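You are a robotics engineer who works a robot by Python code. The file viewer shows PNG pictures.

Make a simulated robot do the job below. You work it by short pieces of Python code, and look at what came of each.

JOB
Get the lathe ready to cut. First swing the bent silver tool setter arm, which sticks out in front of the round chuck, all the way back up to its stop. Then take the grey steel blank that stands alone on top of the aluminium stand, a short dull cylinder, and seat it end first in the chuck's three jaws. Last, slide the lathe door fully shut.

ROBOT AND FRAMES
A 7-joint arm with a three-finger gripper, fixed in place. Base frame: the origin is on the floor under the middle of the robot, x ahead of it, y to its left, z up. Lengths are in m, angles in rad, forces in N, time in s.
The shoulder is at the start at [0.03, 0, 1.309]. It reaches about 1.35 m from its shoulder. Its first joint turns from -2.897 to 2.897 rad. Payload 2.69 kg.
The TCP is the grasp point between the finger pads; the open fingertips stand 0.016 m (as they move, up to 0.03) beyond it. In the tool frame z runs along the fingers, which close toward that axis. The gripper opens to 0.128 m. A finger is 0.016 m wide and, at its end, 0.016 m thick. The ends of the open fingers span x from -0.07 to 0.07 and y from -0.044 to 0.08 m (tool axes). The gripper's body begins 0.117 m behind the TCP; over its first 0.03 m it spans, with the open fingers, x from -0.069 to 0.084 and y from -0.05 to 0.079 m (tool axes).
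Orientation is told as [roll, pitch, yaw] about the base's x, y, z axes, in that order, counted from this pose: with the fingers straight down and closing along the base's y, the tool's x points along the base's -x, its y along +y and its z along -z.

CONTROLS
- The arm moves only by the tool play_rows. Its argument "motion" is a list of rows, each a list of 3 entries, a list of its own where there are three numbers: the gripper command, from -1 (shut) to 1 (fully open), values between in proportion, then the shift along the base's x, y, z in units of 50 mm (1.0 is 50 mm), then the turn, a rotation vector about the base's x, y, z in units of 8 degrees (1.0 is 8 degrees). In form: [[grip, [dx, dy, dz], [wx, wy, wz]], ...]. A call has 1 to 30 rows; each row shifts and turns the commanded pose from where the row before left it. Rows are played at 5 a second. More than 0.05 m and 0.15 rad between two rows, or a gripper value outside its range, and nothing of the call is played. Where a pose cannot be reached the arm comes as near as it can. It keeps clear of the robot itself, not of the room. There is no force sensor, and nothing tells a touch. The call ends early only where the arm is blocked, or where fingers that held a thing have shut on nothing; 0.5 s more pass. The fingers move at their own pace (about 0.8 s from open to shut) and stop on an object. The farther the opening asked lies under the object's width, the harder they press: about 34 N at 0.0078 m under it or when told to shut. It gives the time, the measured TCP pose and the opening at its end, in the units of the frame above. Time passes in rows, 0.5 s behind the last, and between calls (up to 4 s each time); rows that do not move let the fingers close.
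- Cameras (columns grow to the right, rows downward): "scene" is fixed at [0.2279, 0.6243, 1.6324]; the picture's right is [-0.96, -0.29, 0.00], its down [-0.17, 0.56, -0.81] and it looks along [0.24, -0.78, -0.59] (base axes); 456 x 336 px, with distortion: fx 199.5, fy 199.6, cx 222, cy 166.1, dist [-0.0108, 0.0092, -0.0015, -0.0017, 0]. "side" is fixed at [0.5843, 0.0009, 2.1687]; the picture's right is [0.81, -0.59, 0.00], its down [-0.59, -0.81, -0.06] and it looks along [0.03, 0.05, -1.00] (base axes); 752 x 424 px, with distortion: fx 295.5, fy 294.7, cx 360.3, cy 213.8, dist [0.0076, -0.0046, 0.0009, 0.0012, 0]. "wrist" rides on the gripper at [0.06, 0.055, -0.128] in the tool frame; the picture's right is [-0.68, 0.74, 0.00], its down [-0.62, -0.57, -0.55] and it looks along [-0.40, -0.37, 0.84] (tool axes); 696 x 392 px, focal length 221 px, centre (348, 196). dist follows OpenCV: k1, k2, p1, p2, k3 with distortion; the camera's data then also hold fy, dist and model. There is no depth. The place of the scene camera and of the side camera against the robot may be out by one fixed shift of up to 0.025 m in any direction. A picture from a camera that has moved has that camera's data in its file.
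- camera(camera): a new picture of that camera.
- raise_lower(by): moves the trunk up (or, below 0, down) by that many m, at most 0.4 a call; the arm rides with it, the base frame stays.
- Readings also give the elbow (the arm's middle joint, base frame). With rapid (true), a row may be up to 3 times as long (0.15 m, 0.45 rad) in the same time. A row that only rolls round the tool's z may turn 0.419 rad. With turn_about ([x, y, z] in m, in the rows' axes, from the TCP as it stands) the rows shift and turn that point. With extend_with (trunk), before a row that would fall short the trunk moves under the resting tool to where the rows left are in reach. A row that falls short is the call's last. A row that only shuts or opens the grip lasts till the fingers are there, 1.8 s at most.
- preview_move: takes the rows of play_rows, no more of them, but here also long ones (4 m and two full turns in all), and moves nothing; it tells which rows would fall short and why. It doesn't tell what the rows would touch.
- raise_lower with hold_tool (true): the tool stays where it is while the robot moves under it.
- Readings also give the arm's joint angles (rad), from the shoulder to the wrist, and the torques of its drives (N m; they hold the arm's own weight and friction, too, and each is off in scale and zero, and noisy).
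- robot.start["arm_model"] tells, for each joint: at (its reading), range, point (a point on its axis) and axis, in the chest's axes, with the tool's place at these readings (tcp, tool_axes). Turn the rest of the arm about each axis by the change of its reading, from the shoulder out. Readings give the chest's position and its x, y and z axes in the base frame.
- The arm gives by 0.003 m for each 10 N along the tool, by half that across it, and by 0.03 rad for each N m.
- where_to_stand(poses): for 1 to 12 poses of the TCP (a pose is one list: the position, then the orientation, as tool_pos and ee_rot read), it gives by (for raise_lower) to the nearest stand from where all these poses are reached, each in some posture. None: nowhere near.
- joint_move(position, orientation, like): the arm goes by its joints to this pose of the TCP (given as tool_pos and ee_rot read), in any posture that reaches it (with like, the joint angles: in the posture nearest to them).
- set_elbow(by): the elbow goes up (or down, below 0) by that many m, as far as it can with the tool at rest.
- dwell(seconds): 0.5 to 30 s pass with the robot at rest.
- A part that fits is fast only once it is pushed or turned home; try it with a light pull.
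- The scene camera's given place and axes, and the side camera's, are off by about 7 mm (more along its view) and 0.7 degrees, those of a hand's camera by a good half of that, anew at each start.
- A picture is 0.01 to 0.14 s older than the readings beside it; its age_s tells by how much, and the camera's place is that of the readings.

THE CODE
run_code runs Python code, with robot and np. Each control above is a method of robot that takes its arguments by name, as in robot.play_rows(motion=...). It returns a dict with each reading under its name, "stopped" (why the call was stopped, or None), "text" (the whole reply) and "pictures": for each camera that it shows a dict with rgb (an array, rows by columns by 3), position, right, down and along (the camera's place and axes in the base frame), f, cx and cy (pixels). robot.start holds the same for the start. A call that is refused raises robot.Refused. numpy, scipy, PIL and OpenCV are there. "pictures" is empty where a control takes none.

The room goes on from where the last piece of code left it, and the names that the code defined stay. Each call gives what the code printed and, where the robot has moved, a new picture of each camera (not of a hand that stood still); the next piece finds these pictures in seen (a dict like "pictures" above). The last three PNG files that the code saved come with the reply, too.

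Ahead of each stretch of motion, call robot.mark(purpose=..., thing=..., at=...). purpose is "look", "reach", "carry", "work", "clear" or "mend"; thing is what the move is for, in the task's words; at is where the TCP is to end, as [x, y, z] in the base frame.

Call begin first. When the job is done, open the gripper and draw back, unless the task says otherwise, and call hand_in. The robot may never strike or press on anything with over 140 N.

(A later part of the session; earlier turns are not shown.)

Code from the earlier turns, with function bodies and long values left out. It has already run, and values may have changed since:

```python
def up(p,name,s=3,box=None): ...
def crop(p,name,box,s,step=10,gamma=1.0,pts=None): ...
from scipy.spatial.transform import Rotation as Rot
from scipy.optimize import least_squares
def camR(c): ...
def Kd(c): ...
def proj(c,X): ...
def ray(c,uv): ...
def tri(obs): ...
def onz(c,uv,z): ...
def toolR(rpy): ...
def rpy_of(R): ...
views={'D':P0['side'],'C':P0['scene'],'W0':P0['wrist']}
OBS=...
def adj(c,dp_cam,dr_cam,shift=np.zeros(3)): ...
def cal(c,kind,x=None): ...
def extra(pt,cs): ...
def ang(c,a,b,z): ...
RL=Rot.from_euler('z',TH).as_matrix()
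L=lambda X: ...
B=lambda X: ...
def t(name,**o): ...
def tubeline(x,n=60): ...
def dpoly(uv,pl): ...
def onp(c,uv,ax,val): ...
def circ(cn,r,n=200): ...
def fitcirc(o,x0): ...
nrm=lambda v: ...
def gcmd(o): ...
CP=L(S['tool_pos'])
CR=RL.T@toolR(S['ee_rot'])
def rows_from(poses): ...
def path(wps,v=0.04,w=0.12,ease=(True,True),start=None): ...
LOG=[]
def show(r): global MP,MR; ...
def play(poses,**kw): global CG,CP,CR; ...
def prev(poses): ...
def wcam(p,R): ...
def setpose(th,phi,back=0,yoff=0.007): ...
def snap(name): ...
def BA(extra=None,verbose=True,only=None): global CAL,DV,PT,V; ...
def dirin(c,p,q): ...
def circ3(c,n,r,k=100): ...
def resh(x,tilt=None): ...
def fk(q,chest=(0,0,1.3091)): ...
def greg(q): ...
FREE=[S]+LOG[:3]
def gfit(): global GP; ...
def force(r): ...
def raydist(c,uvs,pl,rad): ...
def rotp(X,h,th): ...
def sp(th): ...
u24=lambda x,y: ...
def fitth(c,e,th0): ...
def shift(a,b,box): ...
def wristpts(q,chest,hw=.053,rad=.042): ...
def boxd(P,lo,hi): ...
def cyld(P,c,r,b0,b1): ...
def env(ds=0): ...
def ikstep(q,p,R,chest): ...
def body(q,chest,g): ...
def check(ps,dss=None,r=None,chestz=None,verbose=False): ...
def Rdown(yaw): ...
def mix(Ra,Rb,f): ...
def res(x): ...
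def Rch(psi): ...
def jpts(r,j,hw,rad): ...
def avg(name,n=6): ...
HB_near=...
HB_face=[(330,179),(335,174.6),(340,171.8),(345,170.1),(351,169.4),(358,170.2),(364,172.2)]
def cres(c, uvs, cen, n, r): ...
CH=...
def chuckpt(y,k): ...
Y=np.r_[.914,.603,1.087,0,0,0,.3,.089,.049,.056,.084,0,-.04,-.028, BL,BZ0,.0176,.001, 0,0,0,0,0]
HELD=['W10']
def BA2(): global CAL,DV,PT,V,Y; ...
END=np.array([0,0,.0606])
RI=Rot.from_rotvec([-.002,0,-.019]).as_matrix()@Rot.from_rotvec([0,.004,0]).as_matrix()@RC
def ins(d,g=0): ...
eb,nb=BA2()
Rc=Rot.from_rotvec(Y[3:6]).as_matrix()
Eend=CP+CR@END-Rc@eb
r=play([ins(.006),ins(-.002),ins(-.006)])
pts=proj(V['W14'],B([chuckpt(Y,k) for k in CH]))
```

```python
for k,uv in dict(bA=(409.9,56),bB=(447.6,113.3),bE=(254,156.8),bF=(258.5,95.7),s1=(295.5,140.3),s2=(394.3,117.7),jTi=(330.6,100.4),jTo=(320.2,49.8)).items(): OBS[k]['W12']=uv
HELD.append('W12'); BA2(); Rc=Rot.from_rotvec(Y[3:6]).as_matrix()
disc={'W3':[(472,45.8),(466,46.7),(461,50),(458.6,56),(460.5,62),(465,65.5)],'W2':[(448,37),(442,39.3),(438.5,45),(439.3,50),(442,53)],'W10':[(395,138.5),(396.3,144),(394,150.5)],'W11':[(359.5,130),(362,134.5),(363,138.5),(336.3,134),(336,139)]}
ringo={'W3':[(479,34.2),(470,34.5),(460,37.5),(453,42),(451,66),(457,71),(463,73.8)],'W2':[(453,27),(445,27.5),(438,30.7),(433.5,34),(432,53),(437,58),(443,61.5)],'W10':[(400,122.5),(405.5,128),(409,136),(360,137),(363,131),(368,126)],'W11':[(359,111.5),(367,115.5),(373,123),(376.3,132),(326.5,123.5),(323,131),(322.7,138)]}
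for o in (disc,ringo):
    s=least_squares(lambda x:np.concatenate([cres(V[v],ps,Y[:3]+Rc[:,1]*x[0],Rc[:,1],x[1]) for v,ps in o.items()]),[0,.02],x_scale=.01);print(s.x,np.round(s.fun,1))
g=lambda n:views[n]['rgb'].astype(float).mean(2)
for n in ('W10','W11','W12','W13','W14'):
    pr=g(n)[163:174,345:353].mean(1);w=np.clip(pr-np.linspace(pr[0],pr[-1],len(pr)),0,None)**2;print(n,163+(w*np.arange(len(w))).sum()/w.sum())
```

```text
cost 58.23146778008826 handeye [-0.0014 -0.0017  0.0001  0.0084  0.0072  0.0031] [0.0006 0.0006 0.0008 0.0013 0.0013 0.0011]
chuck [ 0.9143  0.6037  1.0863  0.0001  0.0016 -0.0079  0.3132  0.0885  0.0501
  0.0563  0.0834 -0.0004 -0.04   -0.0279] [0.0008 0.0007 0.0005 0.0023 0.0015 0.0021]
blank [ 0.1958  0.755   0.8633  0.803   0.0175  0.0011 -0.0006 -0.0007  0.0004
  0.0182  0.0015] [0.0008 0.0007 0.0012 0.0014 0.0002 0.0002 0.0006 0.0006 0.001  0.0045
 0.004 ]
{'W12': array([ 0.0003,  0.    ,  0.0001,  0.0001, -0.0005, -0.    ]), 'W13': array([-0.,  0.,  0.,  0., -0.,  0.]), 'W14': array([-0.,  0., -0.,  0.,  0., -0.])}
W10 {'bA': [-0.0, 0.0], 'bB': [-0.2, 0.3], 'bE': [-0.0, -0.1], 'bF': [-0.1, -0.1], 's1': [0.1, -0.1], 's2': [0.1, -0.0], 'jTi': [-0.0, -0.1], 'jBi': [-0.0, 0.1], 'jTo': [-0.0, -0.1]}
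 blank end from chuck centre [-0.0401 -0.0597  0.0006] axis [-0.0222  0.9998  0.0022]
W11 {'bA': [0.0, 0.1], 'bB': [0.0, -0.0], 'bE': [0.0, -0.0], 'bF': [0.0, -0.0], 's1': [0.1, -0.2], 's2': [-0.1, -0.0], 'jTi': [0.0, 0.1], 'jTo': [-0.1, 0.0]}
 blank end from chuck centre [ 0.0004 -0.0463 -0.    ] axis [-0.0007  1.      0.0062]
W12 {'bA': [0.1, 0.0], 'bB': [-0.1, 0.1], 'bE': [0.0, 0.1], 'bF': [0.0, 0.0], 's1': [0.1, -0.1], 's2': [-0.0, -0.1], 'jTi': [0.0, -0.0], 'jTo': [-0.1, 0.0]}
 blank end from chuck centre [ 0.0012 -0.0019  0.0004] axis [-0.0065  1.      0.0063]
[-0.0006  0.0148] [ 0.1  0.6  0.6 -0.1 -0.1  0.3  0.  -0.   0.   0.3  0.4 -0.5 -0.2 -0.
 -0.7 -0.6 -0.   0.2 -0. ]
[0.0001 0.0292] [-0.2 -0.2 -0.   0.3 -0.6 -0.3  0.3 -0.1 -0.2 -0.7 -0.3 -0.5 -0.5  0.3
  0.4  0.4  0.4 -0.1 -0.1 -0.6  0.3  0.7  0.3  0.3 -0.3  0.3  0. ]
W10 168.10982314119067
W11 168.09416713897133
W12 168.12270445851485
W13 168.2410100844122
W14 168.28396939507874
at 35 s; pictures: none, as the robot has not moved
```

```python
Eend=Eend+[-.0006,0,-.0005]
robot.mark(purpose='work',thing='grey steel blank',at=B(ins(0)[0]).tolist())
r=play([ins(d) for d in (-.016,-.032,-.044,-.047,-.042,-.030,-.017,-.007,0,.007,.014,.021,.027)]); print(force(r)); snap('W15')
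for nm,bx in dict(jaw=(305,80,365,150),bB=(430,95,465,130),bF=(240,75,278,115),blank=(332,160,365,212)).items(): print(nm,shift(views['W12'],views['W15'],bx))
r=play([ins(.015),ins(.003),ins(-.005)]); print(force(r)); snap('W16')
for nm,bx in dict(jaw=(305,80,365,150),bB=(430,95,465,130),bF=(240,75,278,115),blank=(332,160,365,212)).items(): print(nm,shift(views['W12'],views['W16'],bx))
crop(views['W15'],'a.png',(230,30,480,240),5,gamma=0.55,pts=np.vstack([HB_near,HB_face]))
```

```text
t 37.5 stopped None tcp [0.9157 0.5552 1.0858] err mm [  2.3 -13.5  -0. ] rot err [-0.0003  0.0034 -0.0039] gap 0.0349
 q [0.497, 1.021, 0.651, 0.597, 1.765, 1.337, -0.19] tau [-24.63, -64.7, -38.98, -21.88, 2.65, 1.93, -0.47] elbow [0.5061 0.1614 1.3776] chest z 1.3077
[ 1.  28.3  4.1  0.7 -0.2 -0.1]
jaw [-0.4898  3.195 ]
Traceback (most recent call last):
  File "code40", line 5, in <module>
    for nm,bx in dict(jaw=(305,80,365,150),bB=(430,95,465,130),bF=(240,75,278,115),blank=(332,160,365,212)).items(): print(nm,shift(views['W12'],views['W15'],bx))
                                                                                                                              ~~~~~^^^^^^^^^^^^^^^^^^^^^^^^^^^^^^
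  File "code22", line 6, in shift
    return cv2.findTransformECC(g(a),g(b),np.eye(2,3,dtype=np.float32),cv2.MOTION_TRANSLATION,(3,100,1e-6),None,1)[1][:,2]
           ~~~~~~~~~~~~~~~~~~~~^^^^^^^^^^^^^^^^^^^^^^^^^^^^^^^^^^^^^^^^^^^^^^^^^^^^^^^^^^^^^^^^^^^^^^^^^^^^^^^^^^^
cv2.error: OpenCV(4.12.0) /io/opencv/modules/video/src/ecc.cpp:589: error: (-7:Iterations do not converge) The algorithm stopped before its convergence. The correlation is going to be minimized. Images may be uncorrelated or non-overlapped in function 'findTransformECC'
at 37 s; pictures: scene, wrist, side
```

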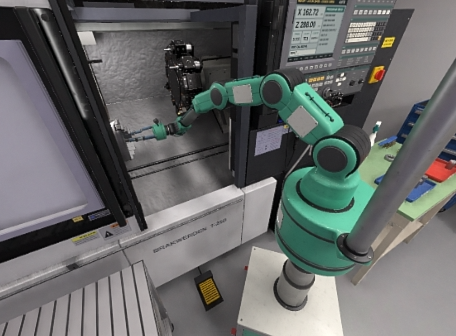

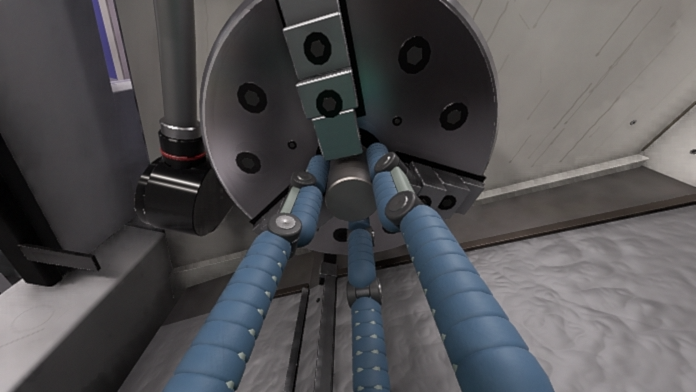

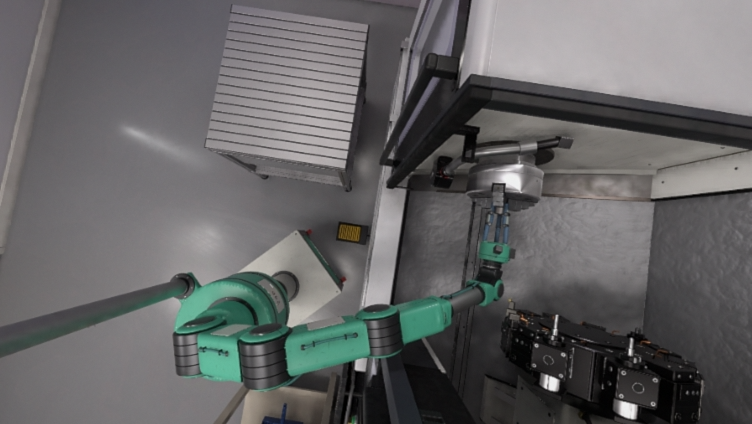

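```python
def blankpts(off,n=50):
    return np.vstack([circ3(Y[:3]+Rc@(np.array(off)+[0,-z,0]),Rc[:,1],rr,n) for z,rr in((.0592,.0175),(.0603,.0164))])
pts=proj(V['W15'],B(np.vstack([[chuckpt(Y,k) for k in CH],blankpts([.0016,-.0019,-.0003])])))
crop(views['W15'],'a.png',(270,80,430,240),8,gamma=0.55,pts=pts)
```

```text
at 37 s; pictures: a.png
```

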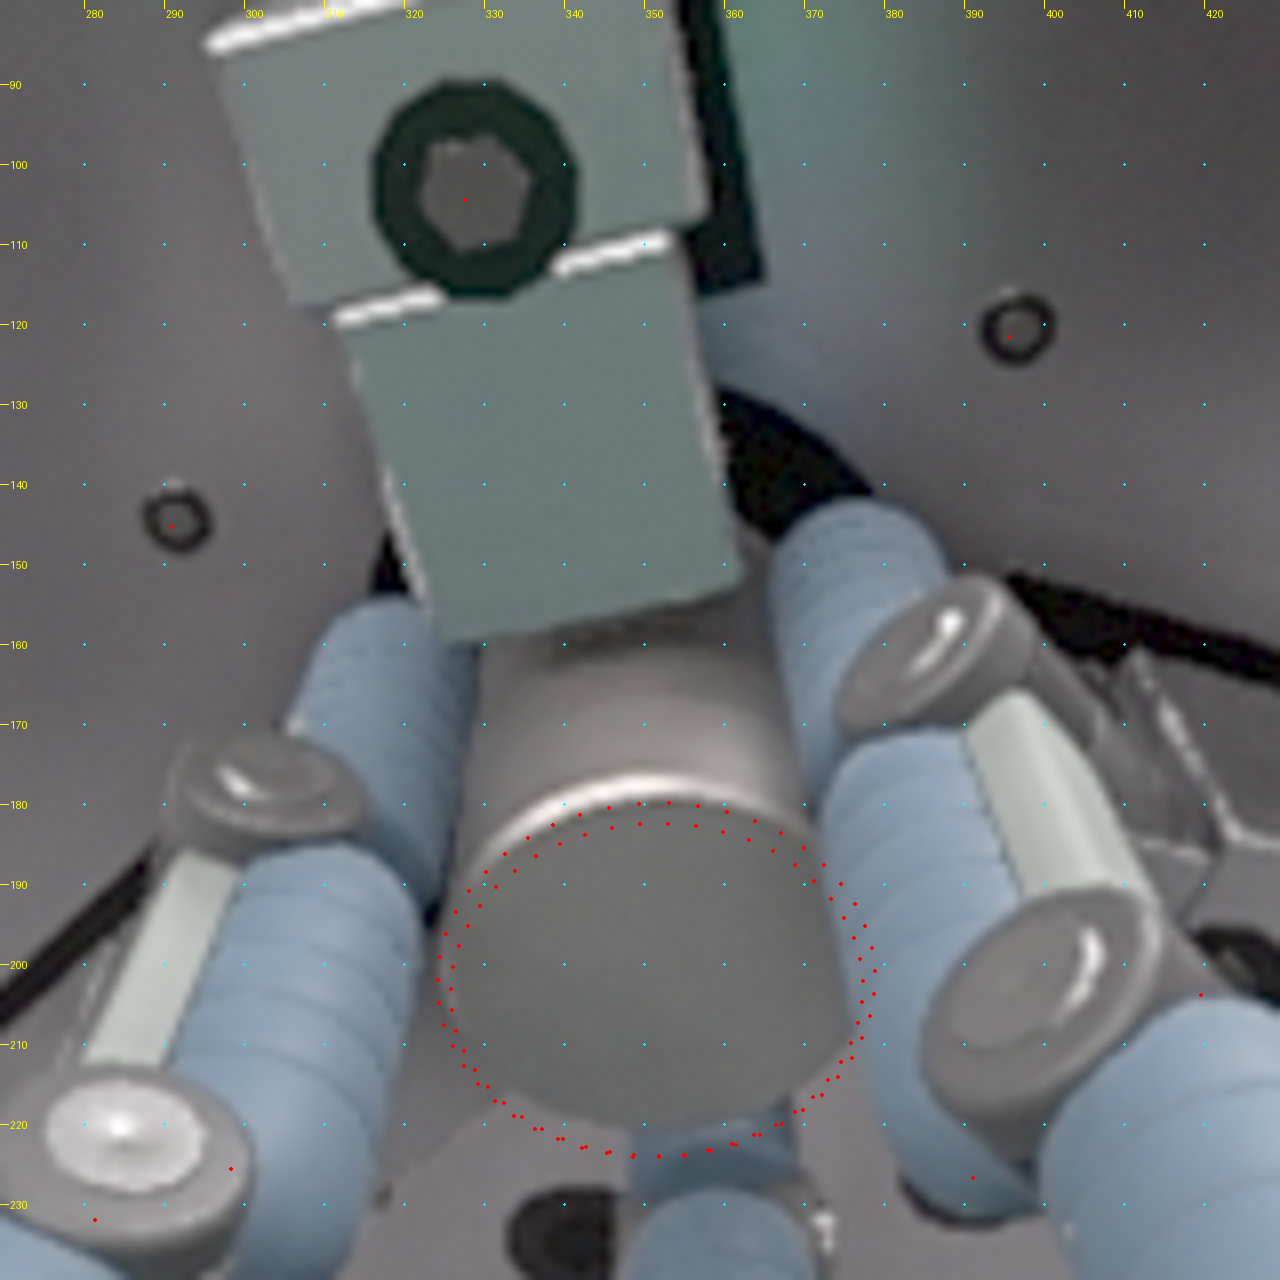

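```python
def blobc(n,k,rad):
    # centre of a dark ring by matching its projected shape
    im=views[n]['rgb'].astype(np.float32).mean(2)**.6; c=V[n]; X=chuckpt(Y,k)
    from scipy.ndimage import map_coordinates as mc
    a=proj(c,B(circ3(X,Rc[:,1],rad*.85,60)));b=proj(c,B(circ3(X,Rc[:,1],rad*1.15,60)));best=[]
    for dx in np.arange(-4,4,.1):
        for dy in np.arange(-4,4,.1):
            best.append((mc(im,[a[:,1]+dy,a[:,0]+dx],order=1).mean()-mc(im,[b[:,1]+dy,b[:,0]+dx],order=1).mean(),dx,dy))
    best=np.array(best);m=best[best[:,0]<best[:,0].min()*.85];return proj(c,B(X))[0]+m[:,1:].mean(0)
def refine(n,obs):
    c0=cal(views[n],n)
    s=least_squares(lambda x:np.r_[np.concatenate([proj(adj(c0,x[:3],x[3:]),B(chuckpt(Y,k)))[0]-uv for k,uv in obs.items()])/.2,x/([.001]*3+[.002]*3)],np.zeros(6),x_scale=.001,loss='soft_l1')
    V[n]=adj(c0,s.x[:3],s.x[3:]);print(n,s.x,np.round(s.fun[:-6]*.2,1))
RAD=dict(bA=.0092,bB=.0092,bE=.0092,bF=.0092,s1=.003,s2=.003,jTi=.0065,jTo=.0065)
for n in('W12','W15'): refine(n,{k:blobc(n,k,r_) for k,r_ in RAD.items()}); print(L(V[n]['position']))
def fitblank(n,near,face_,x0=(0,0,0)):
    def res(x):
        o=Y[:3]+Rc@x;a=Rc[:,1]
        return np.r_[cres(V[n],near,o-a*.0592,a,.0175),cres(V[n],face_,o-a*.0603,a,.0164)]
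    s=least_squares(res,x0,x_scale=.001);print(n,'blank offset',s.x,np.round(s.fun,1));return s.x
fitblank('W12',HB_near,HB_face)
fitblank('W15',[(324.3,200),(325.5,207),(329,213),(335,217.8),(342,220.3),(350,221.2),(358,220.5),(365,218),(371,213.7),(375,209)],[(329,189.5),(334,184.8),(340,181.5),(346,179.9),(352,179.5),(359,180.3),(366,183)])
r=play([ins(.019),ins(.012),ins(.009)]); print(force(r)); snap('W16')
refine('W16',{k:blobc('W16',k,r_) for k,r_ in RAD.items()}); print(L(V['W16']['position']))
print('blank in hand',shift(views['W15'],views['W16'],(332,170,365,222)))
```

```text
W12 [-0.0001 -0.0006  0.0004  0.0004 -0.0029  0.0007] [ 0.9 -0.  -0.1 -0.3  0.6  0.3  0.1 -0.3 -0.2  0.1 -0.   0.5 -0.3 -0.5
 -0.   0.2]
[0.8869 0.4157 1.1653]
W15 [-0.0007 -0.0002  0.0004  0.0012 -0.0008  0.0008] [ 0.7 -0.1 -0.3 -0.1  0.8  0.3  0.1 -0.4 -0.3  0.4 -0.   0.5 -0.3 -0.7
  0.   0.1]
[0.8866 0.4288 1.1647]
W12 blank offset [0.0002 0.0005 0.001 ] [-0.3 -0.1  0.2  0.   0.1 -0.1 -0.2 -0.1  0.2  0.1  0.6  0.  -0.2 -0.1
 -0.1 -0.1  0.2]
W15 blank offset [ 0.0003 -0.      0.0003] [-0.6 -0.1  0.4  0.5  0.1 -0.2 -0.  -0.  -0.2 -0.1  0.1 -0.   0.  -0.
 -0.1  0.1  0.3]
t 38.6 stopped None tcp [0.9133 0.5514 1.0871] err mm [0.1 0.6 1.3] rot err [-0.0004  0.0004 -0.0029] gap 0.0349
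 q [0.501, 1.011, 0.667, 0.595, 1.763, 1.344, -0.195] tau [0.39, -61.79, -34.89, -18.8, 2.42, 2.39, -0.45] elbow [0.5052 0.1556 1.3788] chest z 1.3088
[-1.5 -1.2  4.   0.8 -0.2 -0.2]
W16 [-0.0008 -0.0006  0.0011  0.005  -0.0014  0.0005] [ 0.6  0.3 -0.1 -0.5  1.2  0.6  0.5 -0.2 -0.1  0.3 -0.3  0.6 -0.2 -0.1
 -0.1 -0.5]
[0.8842 0.4254 1.1652]
blank in hand [ 0.068  -0.0196]
at 39 s; pictures: scene, wrist, side
```

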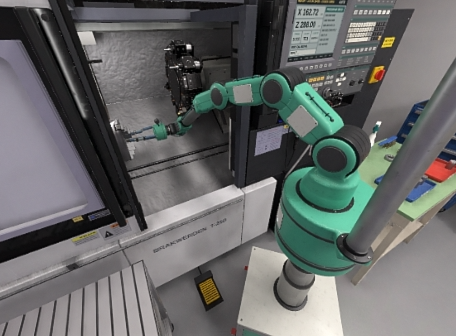

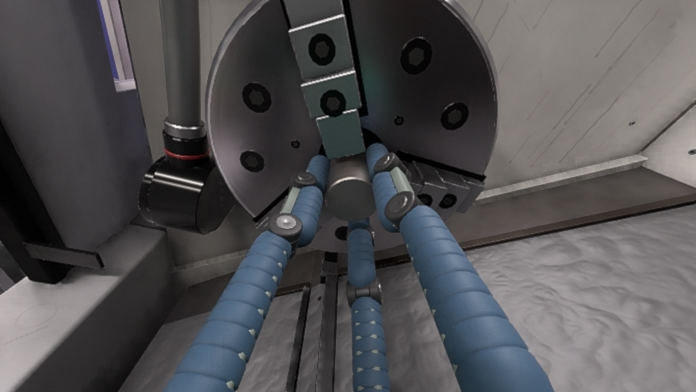

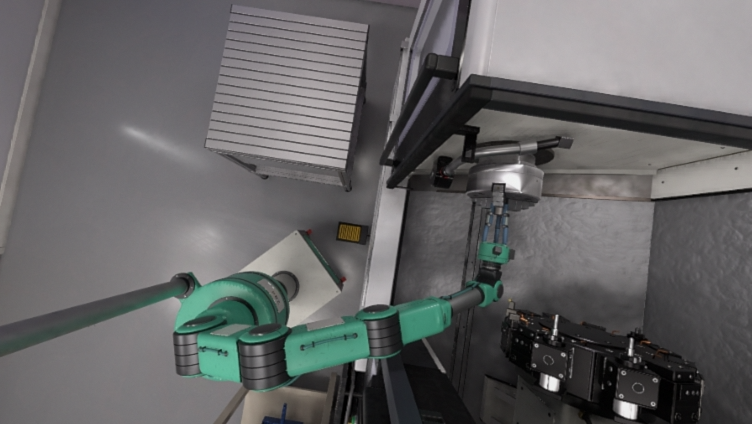

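```python
lo=np.array([.003,0,-.004]); pf=ins(.018)[0]+lo
robot.mark(purpose='carry',thing='grey steel blank',at=B(ins(.0135)[0]+lo).tolist())
r=play([(ins(.011)[0]+lo*.6,RI,0),(ins(.014)[0]+lo,RI,0),(pf,RI,0)]); print(force(r))
robot.mark(purpose='clear',thing='grey steel blank',at=B(ins(-.042)[0]+lo).tolist())
r=play([(pf,RI,.042),(pf,RI,.065)]); print(force(r)); snap('W17')
refine('W17',{k:blobc('W17',k,r_) for k,r_ in RAD.items()})
pts=proj(V['W17'],B(np.vstack([[chuckpt(Y,k) for k in CH],blankpts([.0035,0,-.006])])))
crop(views['W17'],'a.png',(270,90,440,260),7,gamma=0.55,pts=pts)
```

```text
t 39.7 stopped None tcp [0.9166 0.554  1.0819] err mm [ 0.3 -5.7  0.1] rot err [ 0.0005  0.0004 -0.0034] gap 0.0349
 q [0.499, 1.031, 0.653, 0.581, 1.765, 1.34, -0.188] tau [-10.99, -62.03, -35.67, -19.68, 2.33, 1.75, -0.41] elbow [0.5054 0.1593 1.3732] chest z 1.3094
[ 0.2 12.5  2.5  0.8 -0.1 -0.2]
t 41.1 stopped None tcp [0.9173 0.5602 1.082 ] err mm [1.  0.4 0.2] rot err [-0.0012  0.0014 -0.0014] gap 0.065
 q [0.494, 1.035, 0.649, 0.578, 1.766, 1.337, -0.187] tau [0.07, -57.55, -31.78, -16.92, 1.33, 1.49, -0.41] elbow [0.5091 0.1634 1.373 ] chest z 1.3094
[-1.3 -0.8 -0.6  0.7 -0.2 -0.1]
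W17 [-0.0007 -0.0007  0.0007  0.0006 -0.001   0.0024] [ 0.9 -0.3 -0.1 -0.2  0.7  0.5  0.1 -0.4 -0.5  0.4 -0.6  0.9 -0.2 -0.5
  0.1  0.2]
at 41 s; pictures: scene, wrist, side, a.png
```

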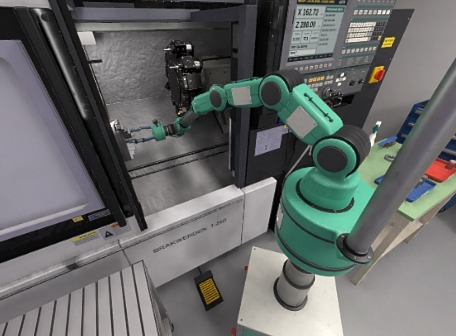

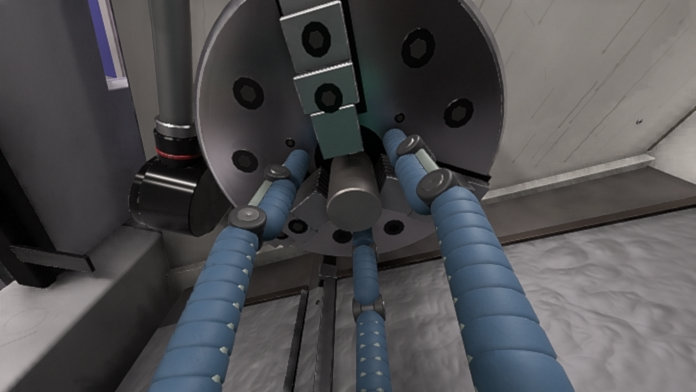

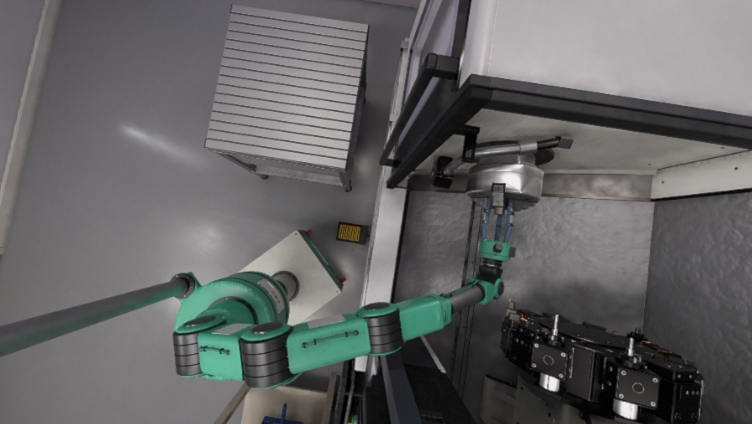

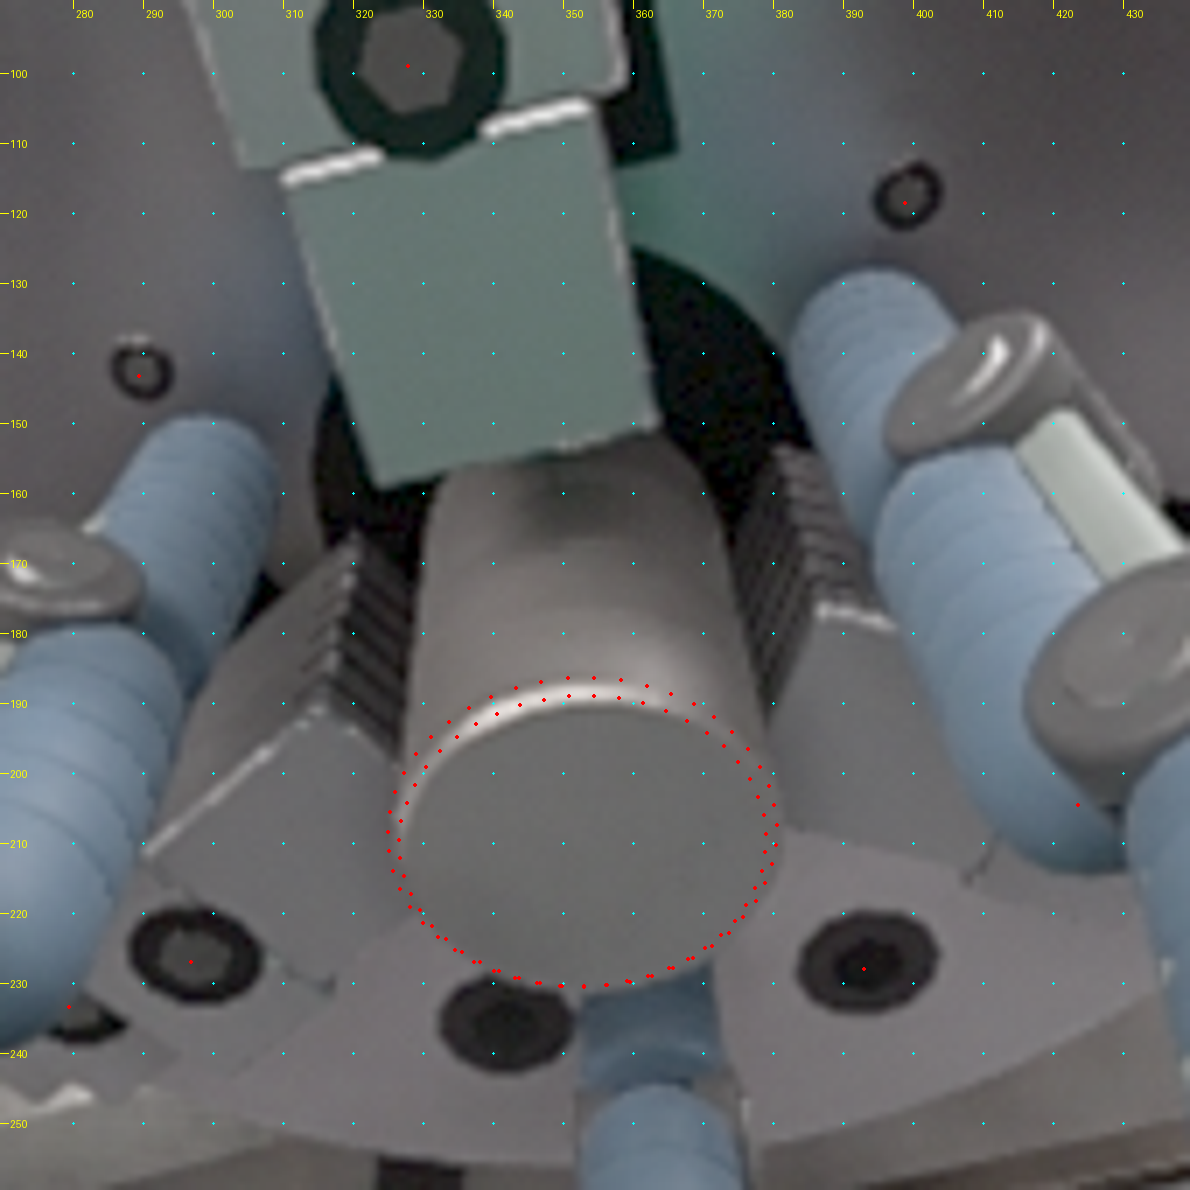

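```python
FREE.append(LOG[-1]); gfit()
t('handle top',D=(431.5,60.5),C=(20,7.5))
zt_=1.66
for nm,uv in dict(front=(426,61),back=(436.5,62),left=(432,53),right=(430,69),soff_door_l=(458.5,57),soff_door_r=(456.5,72)).items(): print(nm,onp(V['D'],uv,2,zt_))
t('handle bottom',D=(379.5,164),C=(126,224))
for nm,uv in dict(soff=(392.5,165)).items(): print(nm,onp(V['D'],uv,2,.885))
t('door edge bottom',D=(386.3,187.3),C=(146.8,227.6),W8=u24(1047,614))
t('tri label',W9=u24(1393,650),C=(108,233.5)); t('blue dot',W8=u24(1558,745),C=(91.5,216.5))
# door edge line (front, leading corner) from side + scene
def line(o):
    N=[];d=[]
    for v,(p,q) in o.items():
        n=nrm(np.cross(L(ray(V[v],p)),L(ray(V[v],q))));N.append(n);d.append(n@L(V[v]['position']))
    N=np.array(N);d=np.array(d)
    for z in(.9,1.3,1.6): print('  ',z,np.linalg.lstsq(N[:,:2],d-N[:,2]*z,rcond=None)[0])
print('pillar front edge');line(dict(D=((379,314),(398,424)),W0=((260,109.5),(0,284))))
print('pillar back edge');line(dict(D=((388,313),(421,424)),W0=((262,123),(0,347))))
crop(seen['side'],'a.png',(370,40,500,200),8,gamma=0.45)
crop(seen['scene'],'b.png',(0,0,160,240),5.5,gamma=0.45)
```

```text
handle top [0.4989 0.7261 1.6631] [array([0. , 0.2]), array([-0.2, -0. ])]
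front [0.4897 0.7261 1.66  ]
back [0.5086 0.7269 1.66  ]
left [0.4984 0.7423 1.66  ]
right [0.4987 0.7124 1.66  ]
soff_door_l [0.5463 0.7417 1.66  ]
soff_door_r [0.5463 0.7137 1.66  ]
handle bottom [0.4613 0.7103 0.885 ] [array([-0.1,  0.2]), array([-0.2,  0. ])]
soff [0.5187 0.7151 0.885 ]
door edge bottom [0.5161 0.6358 0.7453] [array([ 0.2, -0.1]), array([-0.1,  0.1]), array([-0.1,  0.1])]
tri label [0.5228 0.8096 0.8081] [array([-0.2,  0.1]), array([-1.1, -0.3])]
blue dot [0.518  0.8268 0.9462] [array([ 0., -0.]), array([0.2, 0. ])]
pillar front edge
   0.9 [0.5648 0.017 ]
   1.3 [0.5489 0.043 ]
   1.6 [0.537  0.0625]
pillar back edge
   0.9 [0.6145 0.0149]
   1.3 [0.597  0.0399]
   1.6 [0.5838 0.0587]
at 41 s; pictures: a.png, b.png
```

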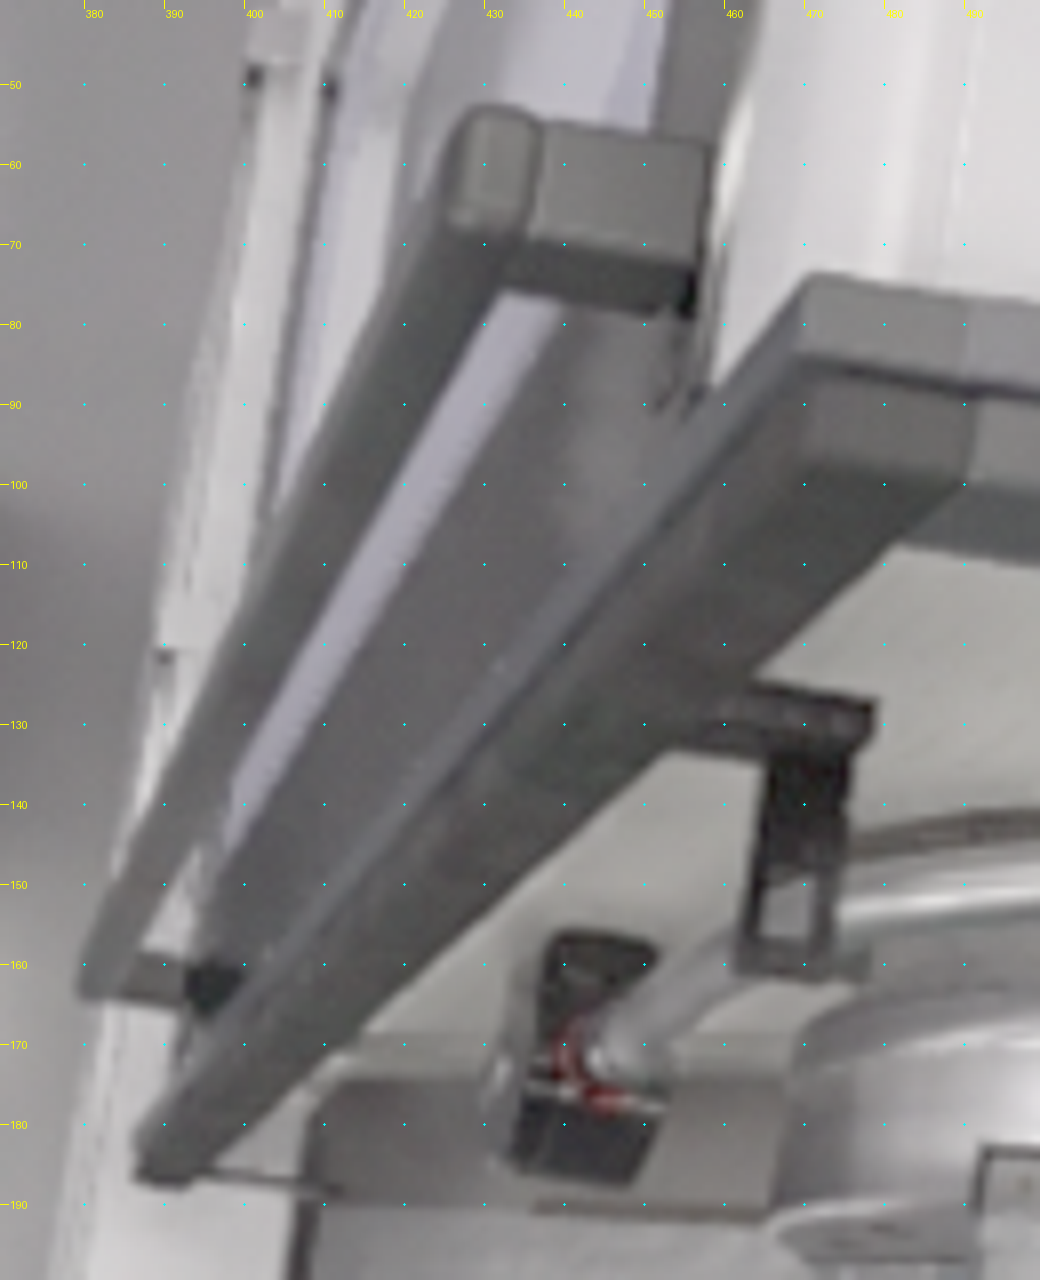

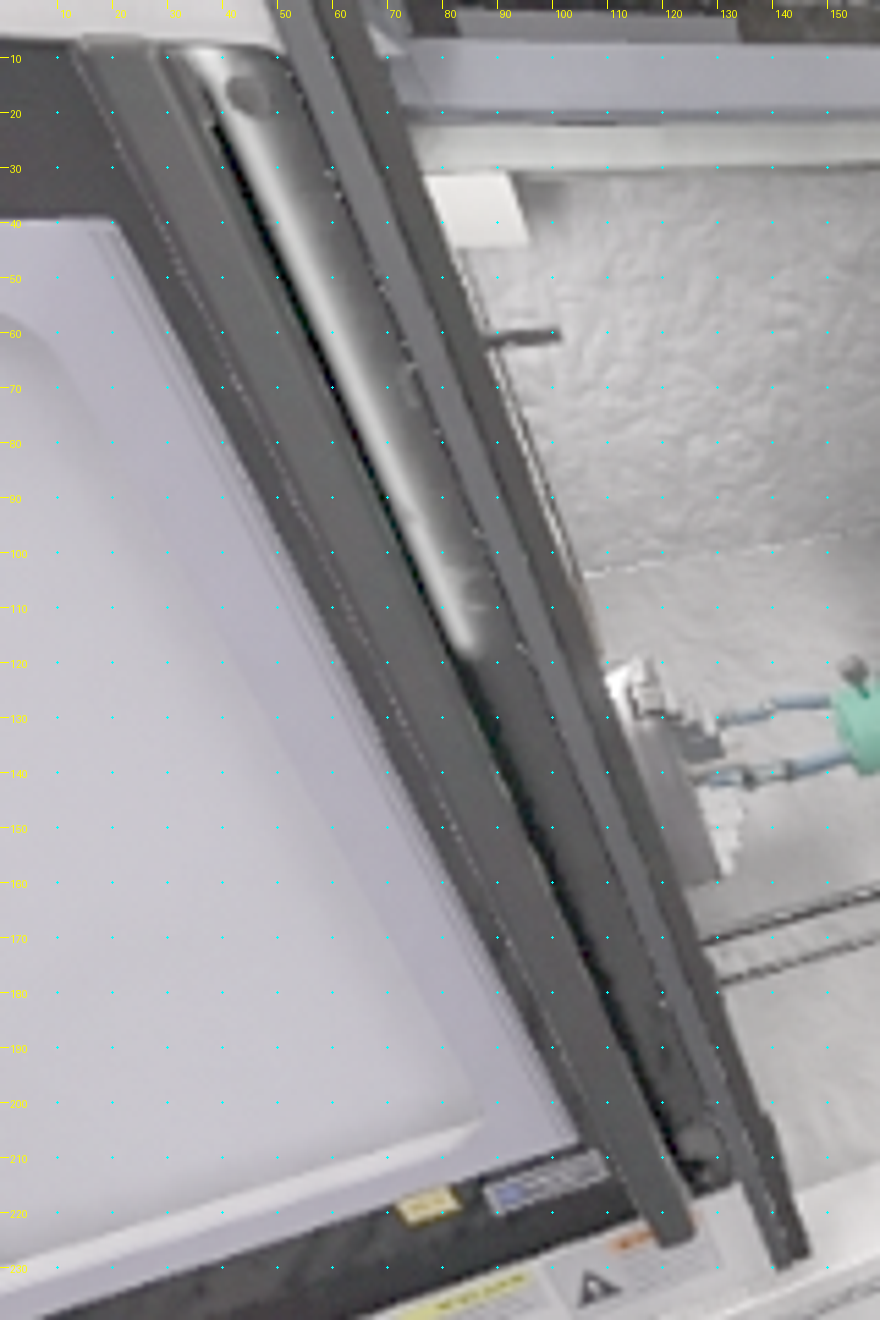

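```python
def Rdoor(yaw,pitch=2.):
    R=np.stack([[0,0,1.],[0,-1.,0],[1.,0,0]],1); return Rot.from_euler('yz',[pitch,yaw],degrees=True).as_matrix()@R
def hpos(z): return np.array([np.interp(z,[.885,1.15,1.4,1.66],[.4708,.476,.485,.499]),.726,z])
SD=nrm([-.006,-1,0]); chest=np.array(LOG[-1]['chest position'])
for z in (1.15,1.3,1.45,1.55):
  for yaw in (0,-12):
    R=Rdoor(yaw); q=ikstep([-.55,.3,.6,1.4,1.4,-1.4,.6],hpos(z),R,chest); q0=q.copy()
    for s_ in np.linspace(0,.62,20): q=ikstep(q,hpos(z)+SD*s_,R,chest)
    P=fk(q,chest)[0]; print(z,yaw,np.round(q0,2),np.round(q,2),'j3',np.round(P[2],2),'elbow',np.round(P[3],2))
    print('    ',robot.where_to_stand(poses=[list(B(hpos(z)+SD*s_))+list(rpy_of(RL@R)) for s_ in (0,.3,.5,.63)])['text'])
```

```text
1.15 0 [-0.55  0.46  0.95  1.14  1.39 -1.41  2.56] [ 0.32 -0.32  1.37  2.15  0.46 -1.59  3.17] j3 [-0.06 -0.02  1.57] elbow [0.18 0.1  1.67]
     by: None
1.15 -12 [-0.56  0.58  0.87  1.01  1.58 -1.53  2.47] [ 0.1  -0.28  1.34  2.09  0.89 -1.54  3.15] j3 [-0.04 -0.03  1.57] elbow [0.17 0.14 1.67]
     by: None
1.3 0 [-0.54  0.27  0.88  1.24  1.41 -1.37  2.39] [ 0.33 -0.74  1.09  2.39  0.49 -1.16  2.95] j3 [-0.15 -0.06  1.51] elbow [-0.02 -0.    1.76]
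     by: None
1.3 -12 [-0.56  0.39  0.81  1.11  1.58 -1.53  2.31] [ 0.11 -0.65  1.09  2.3   0.93 -1.28  2.82] j3 [-0.11 -0.08  1.53] elbow [0.01 0.02 1.76]
     by: None
1.45 0 [-0.54  0.14  0.77  1.27  1.45 -1.34  2.19] [ 0.34 -1.03  0.88  2.37  0.68 -0.73  2.62] j3 [-0.19 -0.08  1.45] elbow [-0.19 -0.07  1.73]
     by: -0.2
1.45 -12 [-0.55  0.27  0.72  1.13  1.58 -1.52  2.12] [ 0.13 -0.89  0.86  2.32  1.08 -1.03  2.41] j3 [-0.15 -0.11  1.48] elbow [-0.12 -0.08  1.76]
     by: -0.1
1.55 0 [-0.53  0.1   0.69  1.25  1.48 -1.32  2.04] [ 0.36 -1.08  0.78  2.27  0.9  -0.55  2.33] j3 [-0.2  -0.08  1.44] elbow [-0.23 -0.09  1.72]
     by: 0.0
1.55 -12 [-0.54  0.23  0.64  1.11  1.59 -1.52  1.98] [ 0.14 -0.95  0.75  2.24  1.23 -0.92  2.14] j3 [-0.16 -0.11  1.47] elbow [-0.17 -0.12  1.75]
     by: 0.0
at 41 s; pictures: scene, wrist, side
```

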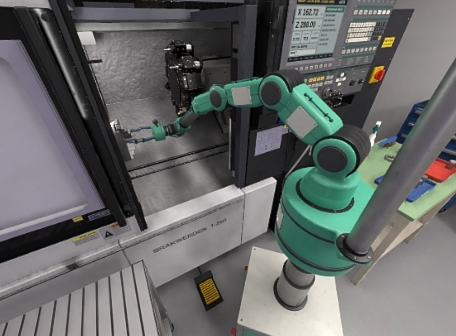

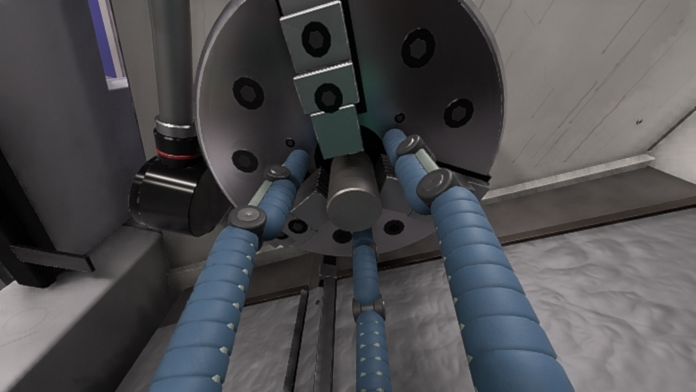

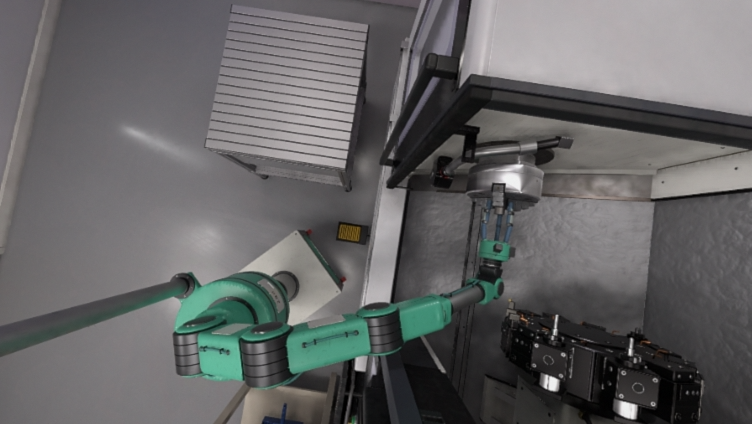

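```python
R00=Rdoor(0,0)
def ypr(y,p,r): return Rot.from_euler('xyz',[r,p,y],degrees=True).as_matrix()@R00
print(Rot.from_matrix(CR@R00.T).as_euler('xyz',degrees=True))
def wp(W,y,p,r,g): R=ypr(y,p,r); return (np.array(W)+.28*R[:,2],R,g)
ZH=1.55; RD=Rot.from_euler('y',3,degrees=True).as_matrix()@ypr(-10,0,0)
GH=hpos(ZH)-.0075*RD[:,1]
out=[(CP+[0,-d,0],RI,.065) for d in (.008,.024,.044,.058)]
preH=(GH-.075*RD[:,2]-.004*RD[:,1],RD,.09)
ps=path([(out[-1][0]+[-.07,-.002,.01],RI,.065),wp([.68,.25,1.24],78,24,-52,.07),wp([.43,.34,1.53],45,56,-32,.08),wp([.19,.56,1.60],15,32,-12,.09),preH],v=.048,w=.14,start=out[-1])
e=check(out+ps,verbose=True); prev(out+ps if len(out+ps)<=30 else (out+ps)[1::2]+[ps[-1]])
sl=[(GH+SD*s_,RD,.045) for s_ in np.linspace(0,.63,8)]
prev((out+ps)[3::2]+[ps[-1]]+sl)
check(sl,dss=np.linspace(0,.63,8),r=e)
```

```text
[-59.7719   0.1146  88.9114]
0 [0.916 0.552 1.082] [ 0.5   1.03  0.66  0.58  1.76  1.35 -0.19]
1 [0.916 0.536 1.082] [ 0.52  1.02  0.67  0.6   1.75  1.36 -0.2 ]
2 [0.916 0.516 1.082] [ 0.54  1.    0.68  0.61  1.74  1.38 -0.21]
3 [0.916 0.502 1.082] [ 0.56  0.99  0.69  0.62  1.73  1.39 -0.21]
4 [0.898 0.501 1.084] [ 0.55  0.94  0.73  0.66  1.74  1.39 -0.25]
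5 [0.86  0.5   1.089] [ 0.54  0.83  0.81  0.75  1.76  1.4  -0.31]
6 [0.82  0.5   1.097] [ 0.53  0.67  0.89  0.89  1.76  1.31 -0.33]
7 [0.787 0.5   1.106] [ 0.5   0.51  0.95  1.02  1.76  1.18 -0.31]
8 [0.758 0.5   1.116] [ 0.47  0.38  0.97  1.14  1.75  1.04 -0.26]
9 [0.728 0.5   1.128] [ 0.44  0.26  0.97  1.26  1.75  0.9  -0.19]
10 [0.699 0.497 1.145] [ 0.4   0.15  0.98  1.37  1.8   0.78 -0.11]
11 [0.671 0.49  1.166] [ 0.36  0.04  0.97  1.48  1.83  0.65 -0.01]
12 [0.643 0.48  1.19 ] [ 0.32 -0.04  0.92  1.59  1.82  0.53  0.13]
13 [0.616 0.47  1.216] [ 0.28 -0.09  0.81  1.72  1.75  0.4   0.33]
14 [0.591 0.461 1.243] [ 0.23 -0.06  0.61  1.87  1.6   0.28  0.61]
15 [0.566 0.454 1.27 ] [0.18 0.1  0.2  2.12 1.25 0.19 1.09]
16 [0.544 0.451 1.295] [ 0.12  0.21 -0.13  2.27  0.4   0.21  2.07]
17 [0.521 0.456 1.319] [ 0.06  0.15 -0.14  2.32 -0.01  0.16  2.64]
18 [0.496 0.475 1.343] [-0.04  0.1  -0.14  2.34 -0.8   0.17  3.59]
19 [0.472 0.502 1.367] [-0.15  0.07 -0.11  2.32 -1.21  0.28  4.18]
20 [0.45  0.535 1.391] [-0.27  0.08 -0.11  2.29 -1.32  0.44  4.46]
21 [0.432 0.57  1.414] [-0.38  0.11 -0.12  2.23 -1.34  0.59  4.64]
22 [0.422 0.602 1.437] [-0.45  0.16 -0.12  2.16 -1.33  0.74  4.77]
23 [0.419 0.629 1.458] [-0.51  0.22 -0.13  2.09 -1.35  0.88  4.88]
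24 [0.419 0.654 1.479] [-0.55  0.28 -0.13  2.01 -1.4   1.02  4.99]
25 [0.42  0.678 1.498] [-0.59  0.35 -0.14  1.93 -1.43  1.16  5.06]
26 [0.42  0.703 1.518] [-0.61  0.43 -0.14  1.84 -1.46  1.3   5.12]
27 [0.42  0.727 1.536] [-0.63  0.52 -0.15  1.73 -1.49  1.43  5.16]
28 [0.421 0.742 1.548] [-0.63  0.58 -0.16  1.66 -1.51  1.52  5.18]
29 [0.421 0.75  1.554] [-0.64  0.61 -0.17  1.62 -1.52  1.56  5.19]
{'door': (0.051, 21, 'finger'), 'handle': (-0.003, 26, 'finger'), 'pillar': (0.013, 3, 'upper'), 'roof': (0.09, 7, 'upper'), 'chuck': (-0.009, 0, 'finger'), 'turret': (0.021, 3, 'hand'), 'panel': (0.032, 3, 'upper')}
q end [-0.6363  0.6074 -0.1669  1.6164 -1.5173  1.5615  5.1895] elbow [0.0719 0.3339 1.7661]
30 would fall short: row 20, 21, 22, 23, 24, 25, 26, 27, 28, 29, 30 (row 20: joint 3, 7 at its end (1 is at the shoulder); short by 0.038 m and 0.122 rad; another posture of the arm reaches the last pose; with extend_with the robot looks for a place from which the rows are in reach)
23 would fall short: row 9, 10, 11, 12, 13, 14, 15, 16, 17, 18, 19, 20, 21, 22, 23 (row 9: joint 3, 7 at its end (1 is at the shoulder); short by 0.036 m and 0.122 rad; another posture of the arm reaches the last pose; with extend_with the robot looks for a place from which the rows are in reach)
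{'door': (-0.009, 0, 'finger'), 'key': (0.073, 0, 'finger'), 'handle': (-0.014, 0, 'finger'), 'pillar': (0.036, 7, 'finger'), 'roof': (0.077, 7, 'finger'), 'wall': (0.076, 0, 'finger'), 'panel': (0.06, 7, 'hand')}
q end [ 0.1848 -0.4023 -0.1234  2.7184 -2.0694  0.9088  5.4779] elbow [-0.1497 -0.0933  1.8243]
at 41 s; pictures: scene, wrist, side
```

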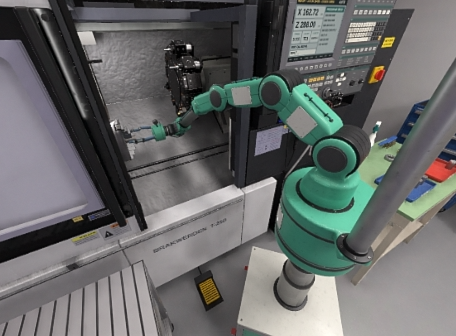

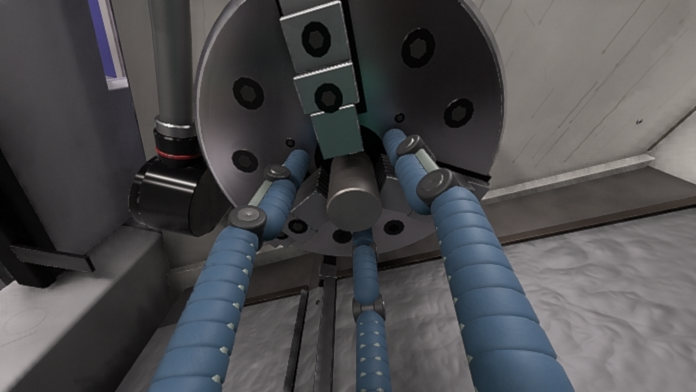

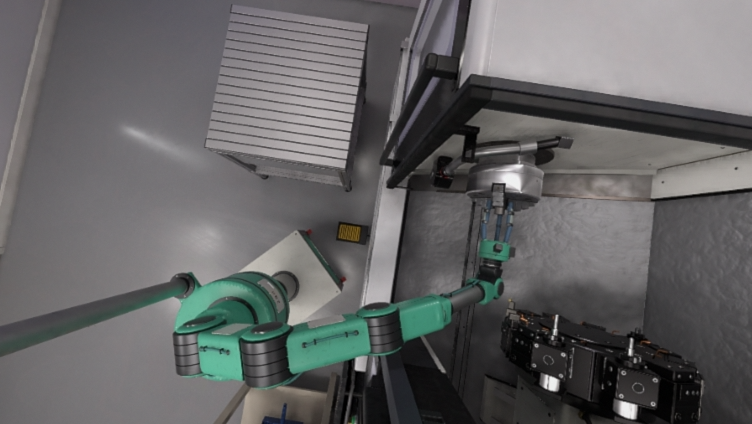

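```python
def jcheck(qa,qb,n=25,verbose=False):
    best={};T=[]
    for i,f in enumerate(np.linspace(0,1,n)):
        q=np.array(qa)*(1-f)+np.array(qb)*f;s=body(q,chest,.07);T.append(fk(q,chest)[2])
        for k,fn in env().items():
            d=fn(s[:,:3])-s[:,3];j=d.argmin()
            if k not in best or d[j]<best[k][0]: best[k]=(round(float(d[j]),3),i,int(s[j,4]))
    T=np.array(T);u=nrm(T[-1]-T[0]);e_=T-T[0];dev=np.linalg.norm(e_-np.outer(e_@u,u),axis=1).max()
    dev2=np.linalg.norm(T-np.linspace(T[0],T[-1],n),axis=1).max()
    print({k:v for k,v in best.items() if v[0]<.15},'dev',round(dev,3),round(dev2,3),'sink',round(min(T[0,2],T[-1,2])-T[:,2].min(),3))
    if verbose: print(T[::2])
outA=out+path([(out[-1][0]+[-.06,-.002,.008],RI,.07),(np.array([.66,.50,1.17]),ypr(80,10,-55),.085)],v=.045,start=out[-1],ease=(True,True))
eA=check(outA); qa=eA['joint angles']
for Bp,yw in (([.40,.55,1.53],0),([.36,.62,1.54],-5),([.34,.70,1.55],-10),(preH[0],-10)):
    RBp=Rot.from_euler('y',3,degrees=True).as_matrix()@ypr(yw,0,0)
    qb=ikstep([-.6,.05,.65,1.3,1.5,-1.4,2],np.array(Bp),RBp,chest); print(Bp,np.round(qb,2)); jcheck(qa,qb)
```

```text
{'door': (0.094, 11, 'finger'), 'pillar': (0.013, 3, 'upper'), 'roof': (0.096, 7, 'upper'), 'chuck': (-0.009, 0, 'finger'), 'turret': (0.021, 3, 'hand'), 'panel': (0.032, 3, 'upper')}
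q end [ 0.4403  0.1573  1.0874  1.3424  1.9252  1.158  -0.4346] elbow [0.3232 0.1275 1.6275]
[0.4, 0.55, 1.53] [-0.61 -0.29  0.79  1.68  1.51 -1.39  2.17]
{'door': (-0.014, 12, 0), 'key': (0.1, 16, 1), 'handle': (0.046, 13, 0), 'pillar': (0.102, 0, 3), 'roof': (0.13, 0, 3), 'wall': (0.114, 13, 0), 'chuck': (0.123, 3, 0), 'setter': (0.093, 6, 0), 'panel': (0.067, 0, 4)} dev 0.122 0.185 sink 0.035
[0.36, 0.62, 1.54] [-0.7  -0.11  0.74  1.49  1.61 -1.54  2.11]
{'door': (-0.028, 13, 1), 'key': (0.099, 16, 1), 'handle': (-0.009, 16, 0), 'pillar': (0.102, 0, 3), 'roof': (0.13, 0, 3), 'wall': (0.064, 14, 0), 'chuck': (0.112, 3, 0), 'setter': (0.067, 8, 0), 'panel': (0.067, 0, 4)} dev 0.14 0.203 sink 0.04
[0.34, 0.7, 1.55] [-0.74  0.11  0.66  1.27  1.67 -1.65  2.03]
{'door': (-0.056, 12, 1), 'key': (0.09, 16, 1), 'handle': (-0.041, 16, 1), 'pillar': (0.102, 0, 3), 'roof': (0.13, 0, 3), 'wall': (0.003, 14, 0), 'chuck': (0.096, 5, 0), 'setter': (0.027, 9, 0), 'panel': (0.067, 0, 4)} dev 0.163 0.224 sink 0.043
[0.4213 0.7503 1.5538] [-0.64  0.24  0.61  1.13  1.63 -1.57  1.97]
{'door': (-0.056, 12, 1), 'key': (0.062, 17, 1), 'handle': (-0.056, 16, 1), 'pillar': (0.102, 0, 3), 'roof': (0.13, 0, 3), 'wall': (-0.014, 15, 0), 'chuck': (0.071, 8, 0), 'setter': (-0.011, 11, 0), 'panel': (0.067, 0, 4)} dev 0.167 0.22 sink 0.04
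at 41 s; pictures: none, as the robot has not moved
```

```python
outA=out+path([(out[-1][0]+[-.06,-.003,.010],RI,.07),(np.array([.64,.455,1.27]),ypr(72,16,-48),.085)],v=.047,start=out[-1],ease=(True,True))
eA=check(outA); qa=eA['joint angles']; prev(outA)
for Bp,yw,pt_ in (([.50,.40,1.50],15,10),([.47,.42,1.52],8,6),([.52,.44,1.48],25,14),([.43,.46,1.53],0,3)):
    RBp=ypr(yw,pt_,0)
    qb=ikstep([-.2,-.4,.85,1.8,1.2,-1.,2],np.array(Bp),RBp,chest); print(Bp,np.round(qb,2)); jcheck(qa,qb)
    st=(np.array(Bp),RBp,.085)
    ps=path([(np.array([.385,.62,1.55]),mix(RBp,RD,.8),.09),(np.array([.385,.73,1.555]),RD,.09),preH],v=.045,start=st)
    check(ps,r={'joint angles':qb,'chest position':chest})
```

```text
{'pillar': (0.013, 3, 'upper'), 'roof': (0.09, 7, 'upper'), 'chuck': (-0.009, 0, 'finger'), 'turret': (0.021, 3, 'hand'), 'panel': (0.032, 3, 'upper')}
q end [ 0.4572 -0.1113  1.0118  1.5753  1.9144  0.9664 -0.1879] elbow [0.2249 0.0893 1.7196]
14 every row is in reach
[0.5, 0.4, 1.5] [-0.19 -0.67  0.85  1.97  1.18 -0.76  2.24]
{'door': (0.108, 7, 0), 'key': (0.146, 21, 0), 'pillar': (0.099, 0, 2), 'roof': (0.141, 0, 2), 'panel': (0.081, 0, 3)} dev 0.073 0.111 sink 0.02
{'door': (0.053, 10, 'finger'), 'handle': (0.016, 10, 'finger')}
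q end [-0.6365  0.2266  0.6322  1.1106  1.625  -1.5664  1.9605] elbow [0.0694 0.3186 1.7242]
[0.47, 0.42, 1.52] [-0.35 -0.61  0.84  1.93  1.31 -1.03  2.2 ]
{'door': (0.091, 8, 0), 'key': (0.127, 21, 0), 'pillar': (0.099, 0, 2), 'roof': (0.141, 0, 2), 'panel': (0.081, 0, 3)} dev 0.08 0.128 sink 0.028
{'door': (0.053, 10, 'finger'), 'handle': (0.016, 10, 'finger')}
q end [-0.6365  0.2191  0.6496  1.0969  1.6251 -1.5666  1.9567] elbow [0.0693 0.3181 1.7224]
[0.52, 0.44, 1.48] [-0.1  -0.65  0.89  1.9   0.99 -0.52  2.33]
{'door': (0.109, 7, 0), 'key': (0.114, 23, 0), 'pillar': (0.099, 0, 2), 'roof': (0.141, 0, 2), 'panel': (0.081, 0, 3)} dev 0.074 0.104 sink 0.019
{'door': (0.053, 10, 'finger'), 'key': (0.111, 1, 'finger'), 'handle': (0.016, 10, 'finger')}
q end [-0.6365  0.2395  0.6027  1.1336  1.625  -1.5661  1.9669] elbow [0.0696 0.3196 1.7274]
[0.43, 0.46, 1.53] [-0.51 -0.49  0.85  1.81  1.45 -1.31  2.18]
{'door': (0.068, 10, 0), 'key': (0.107, 21, 0), 'handle': (0.142, 10, 0), 'pillar': (0.099, 0, 2), 'roof': (0.141, 0, 2), 'panel': (0.081, 0, 3)} dev 0.093 0.149 sink 0.042
{'door': (0.053, 8, 'finger'), 'handle': (0.016, 8, 'finger')}
q end [-0.6365  0.2161  0.6564  1.0914  1.6251 -1.5667  1.9551] elbow [0.0693 0.3178 1.7216]
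at 41 s; pictures: scene, wrist, side
```

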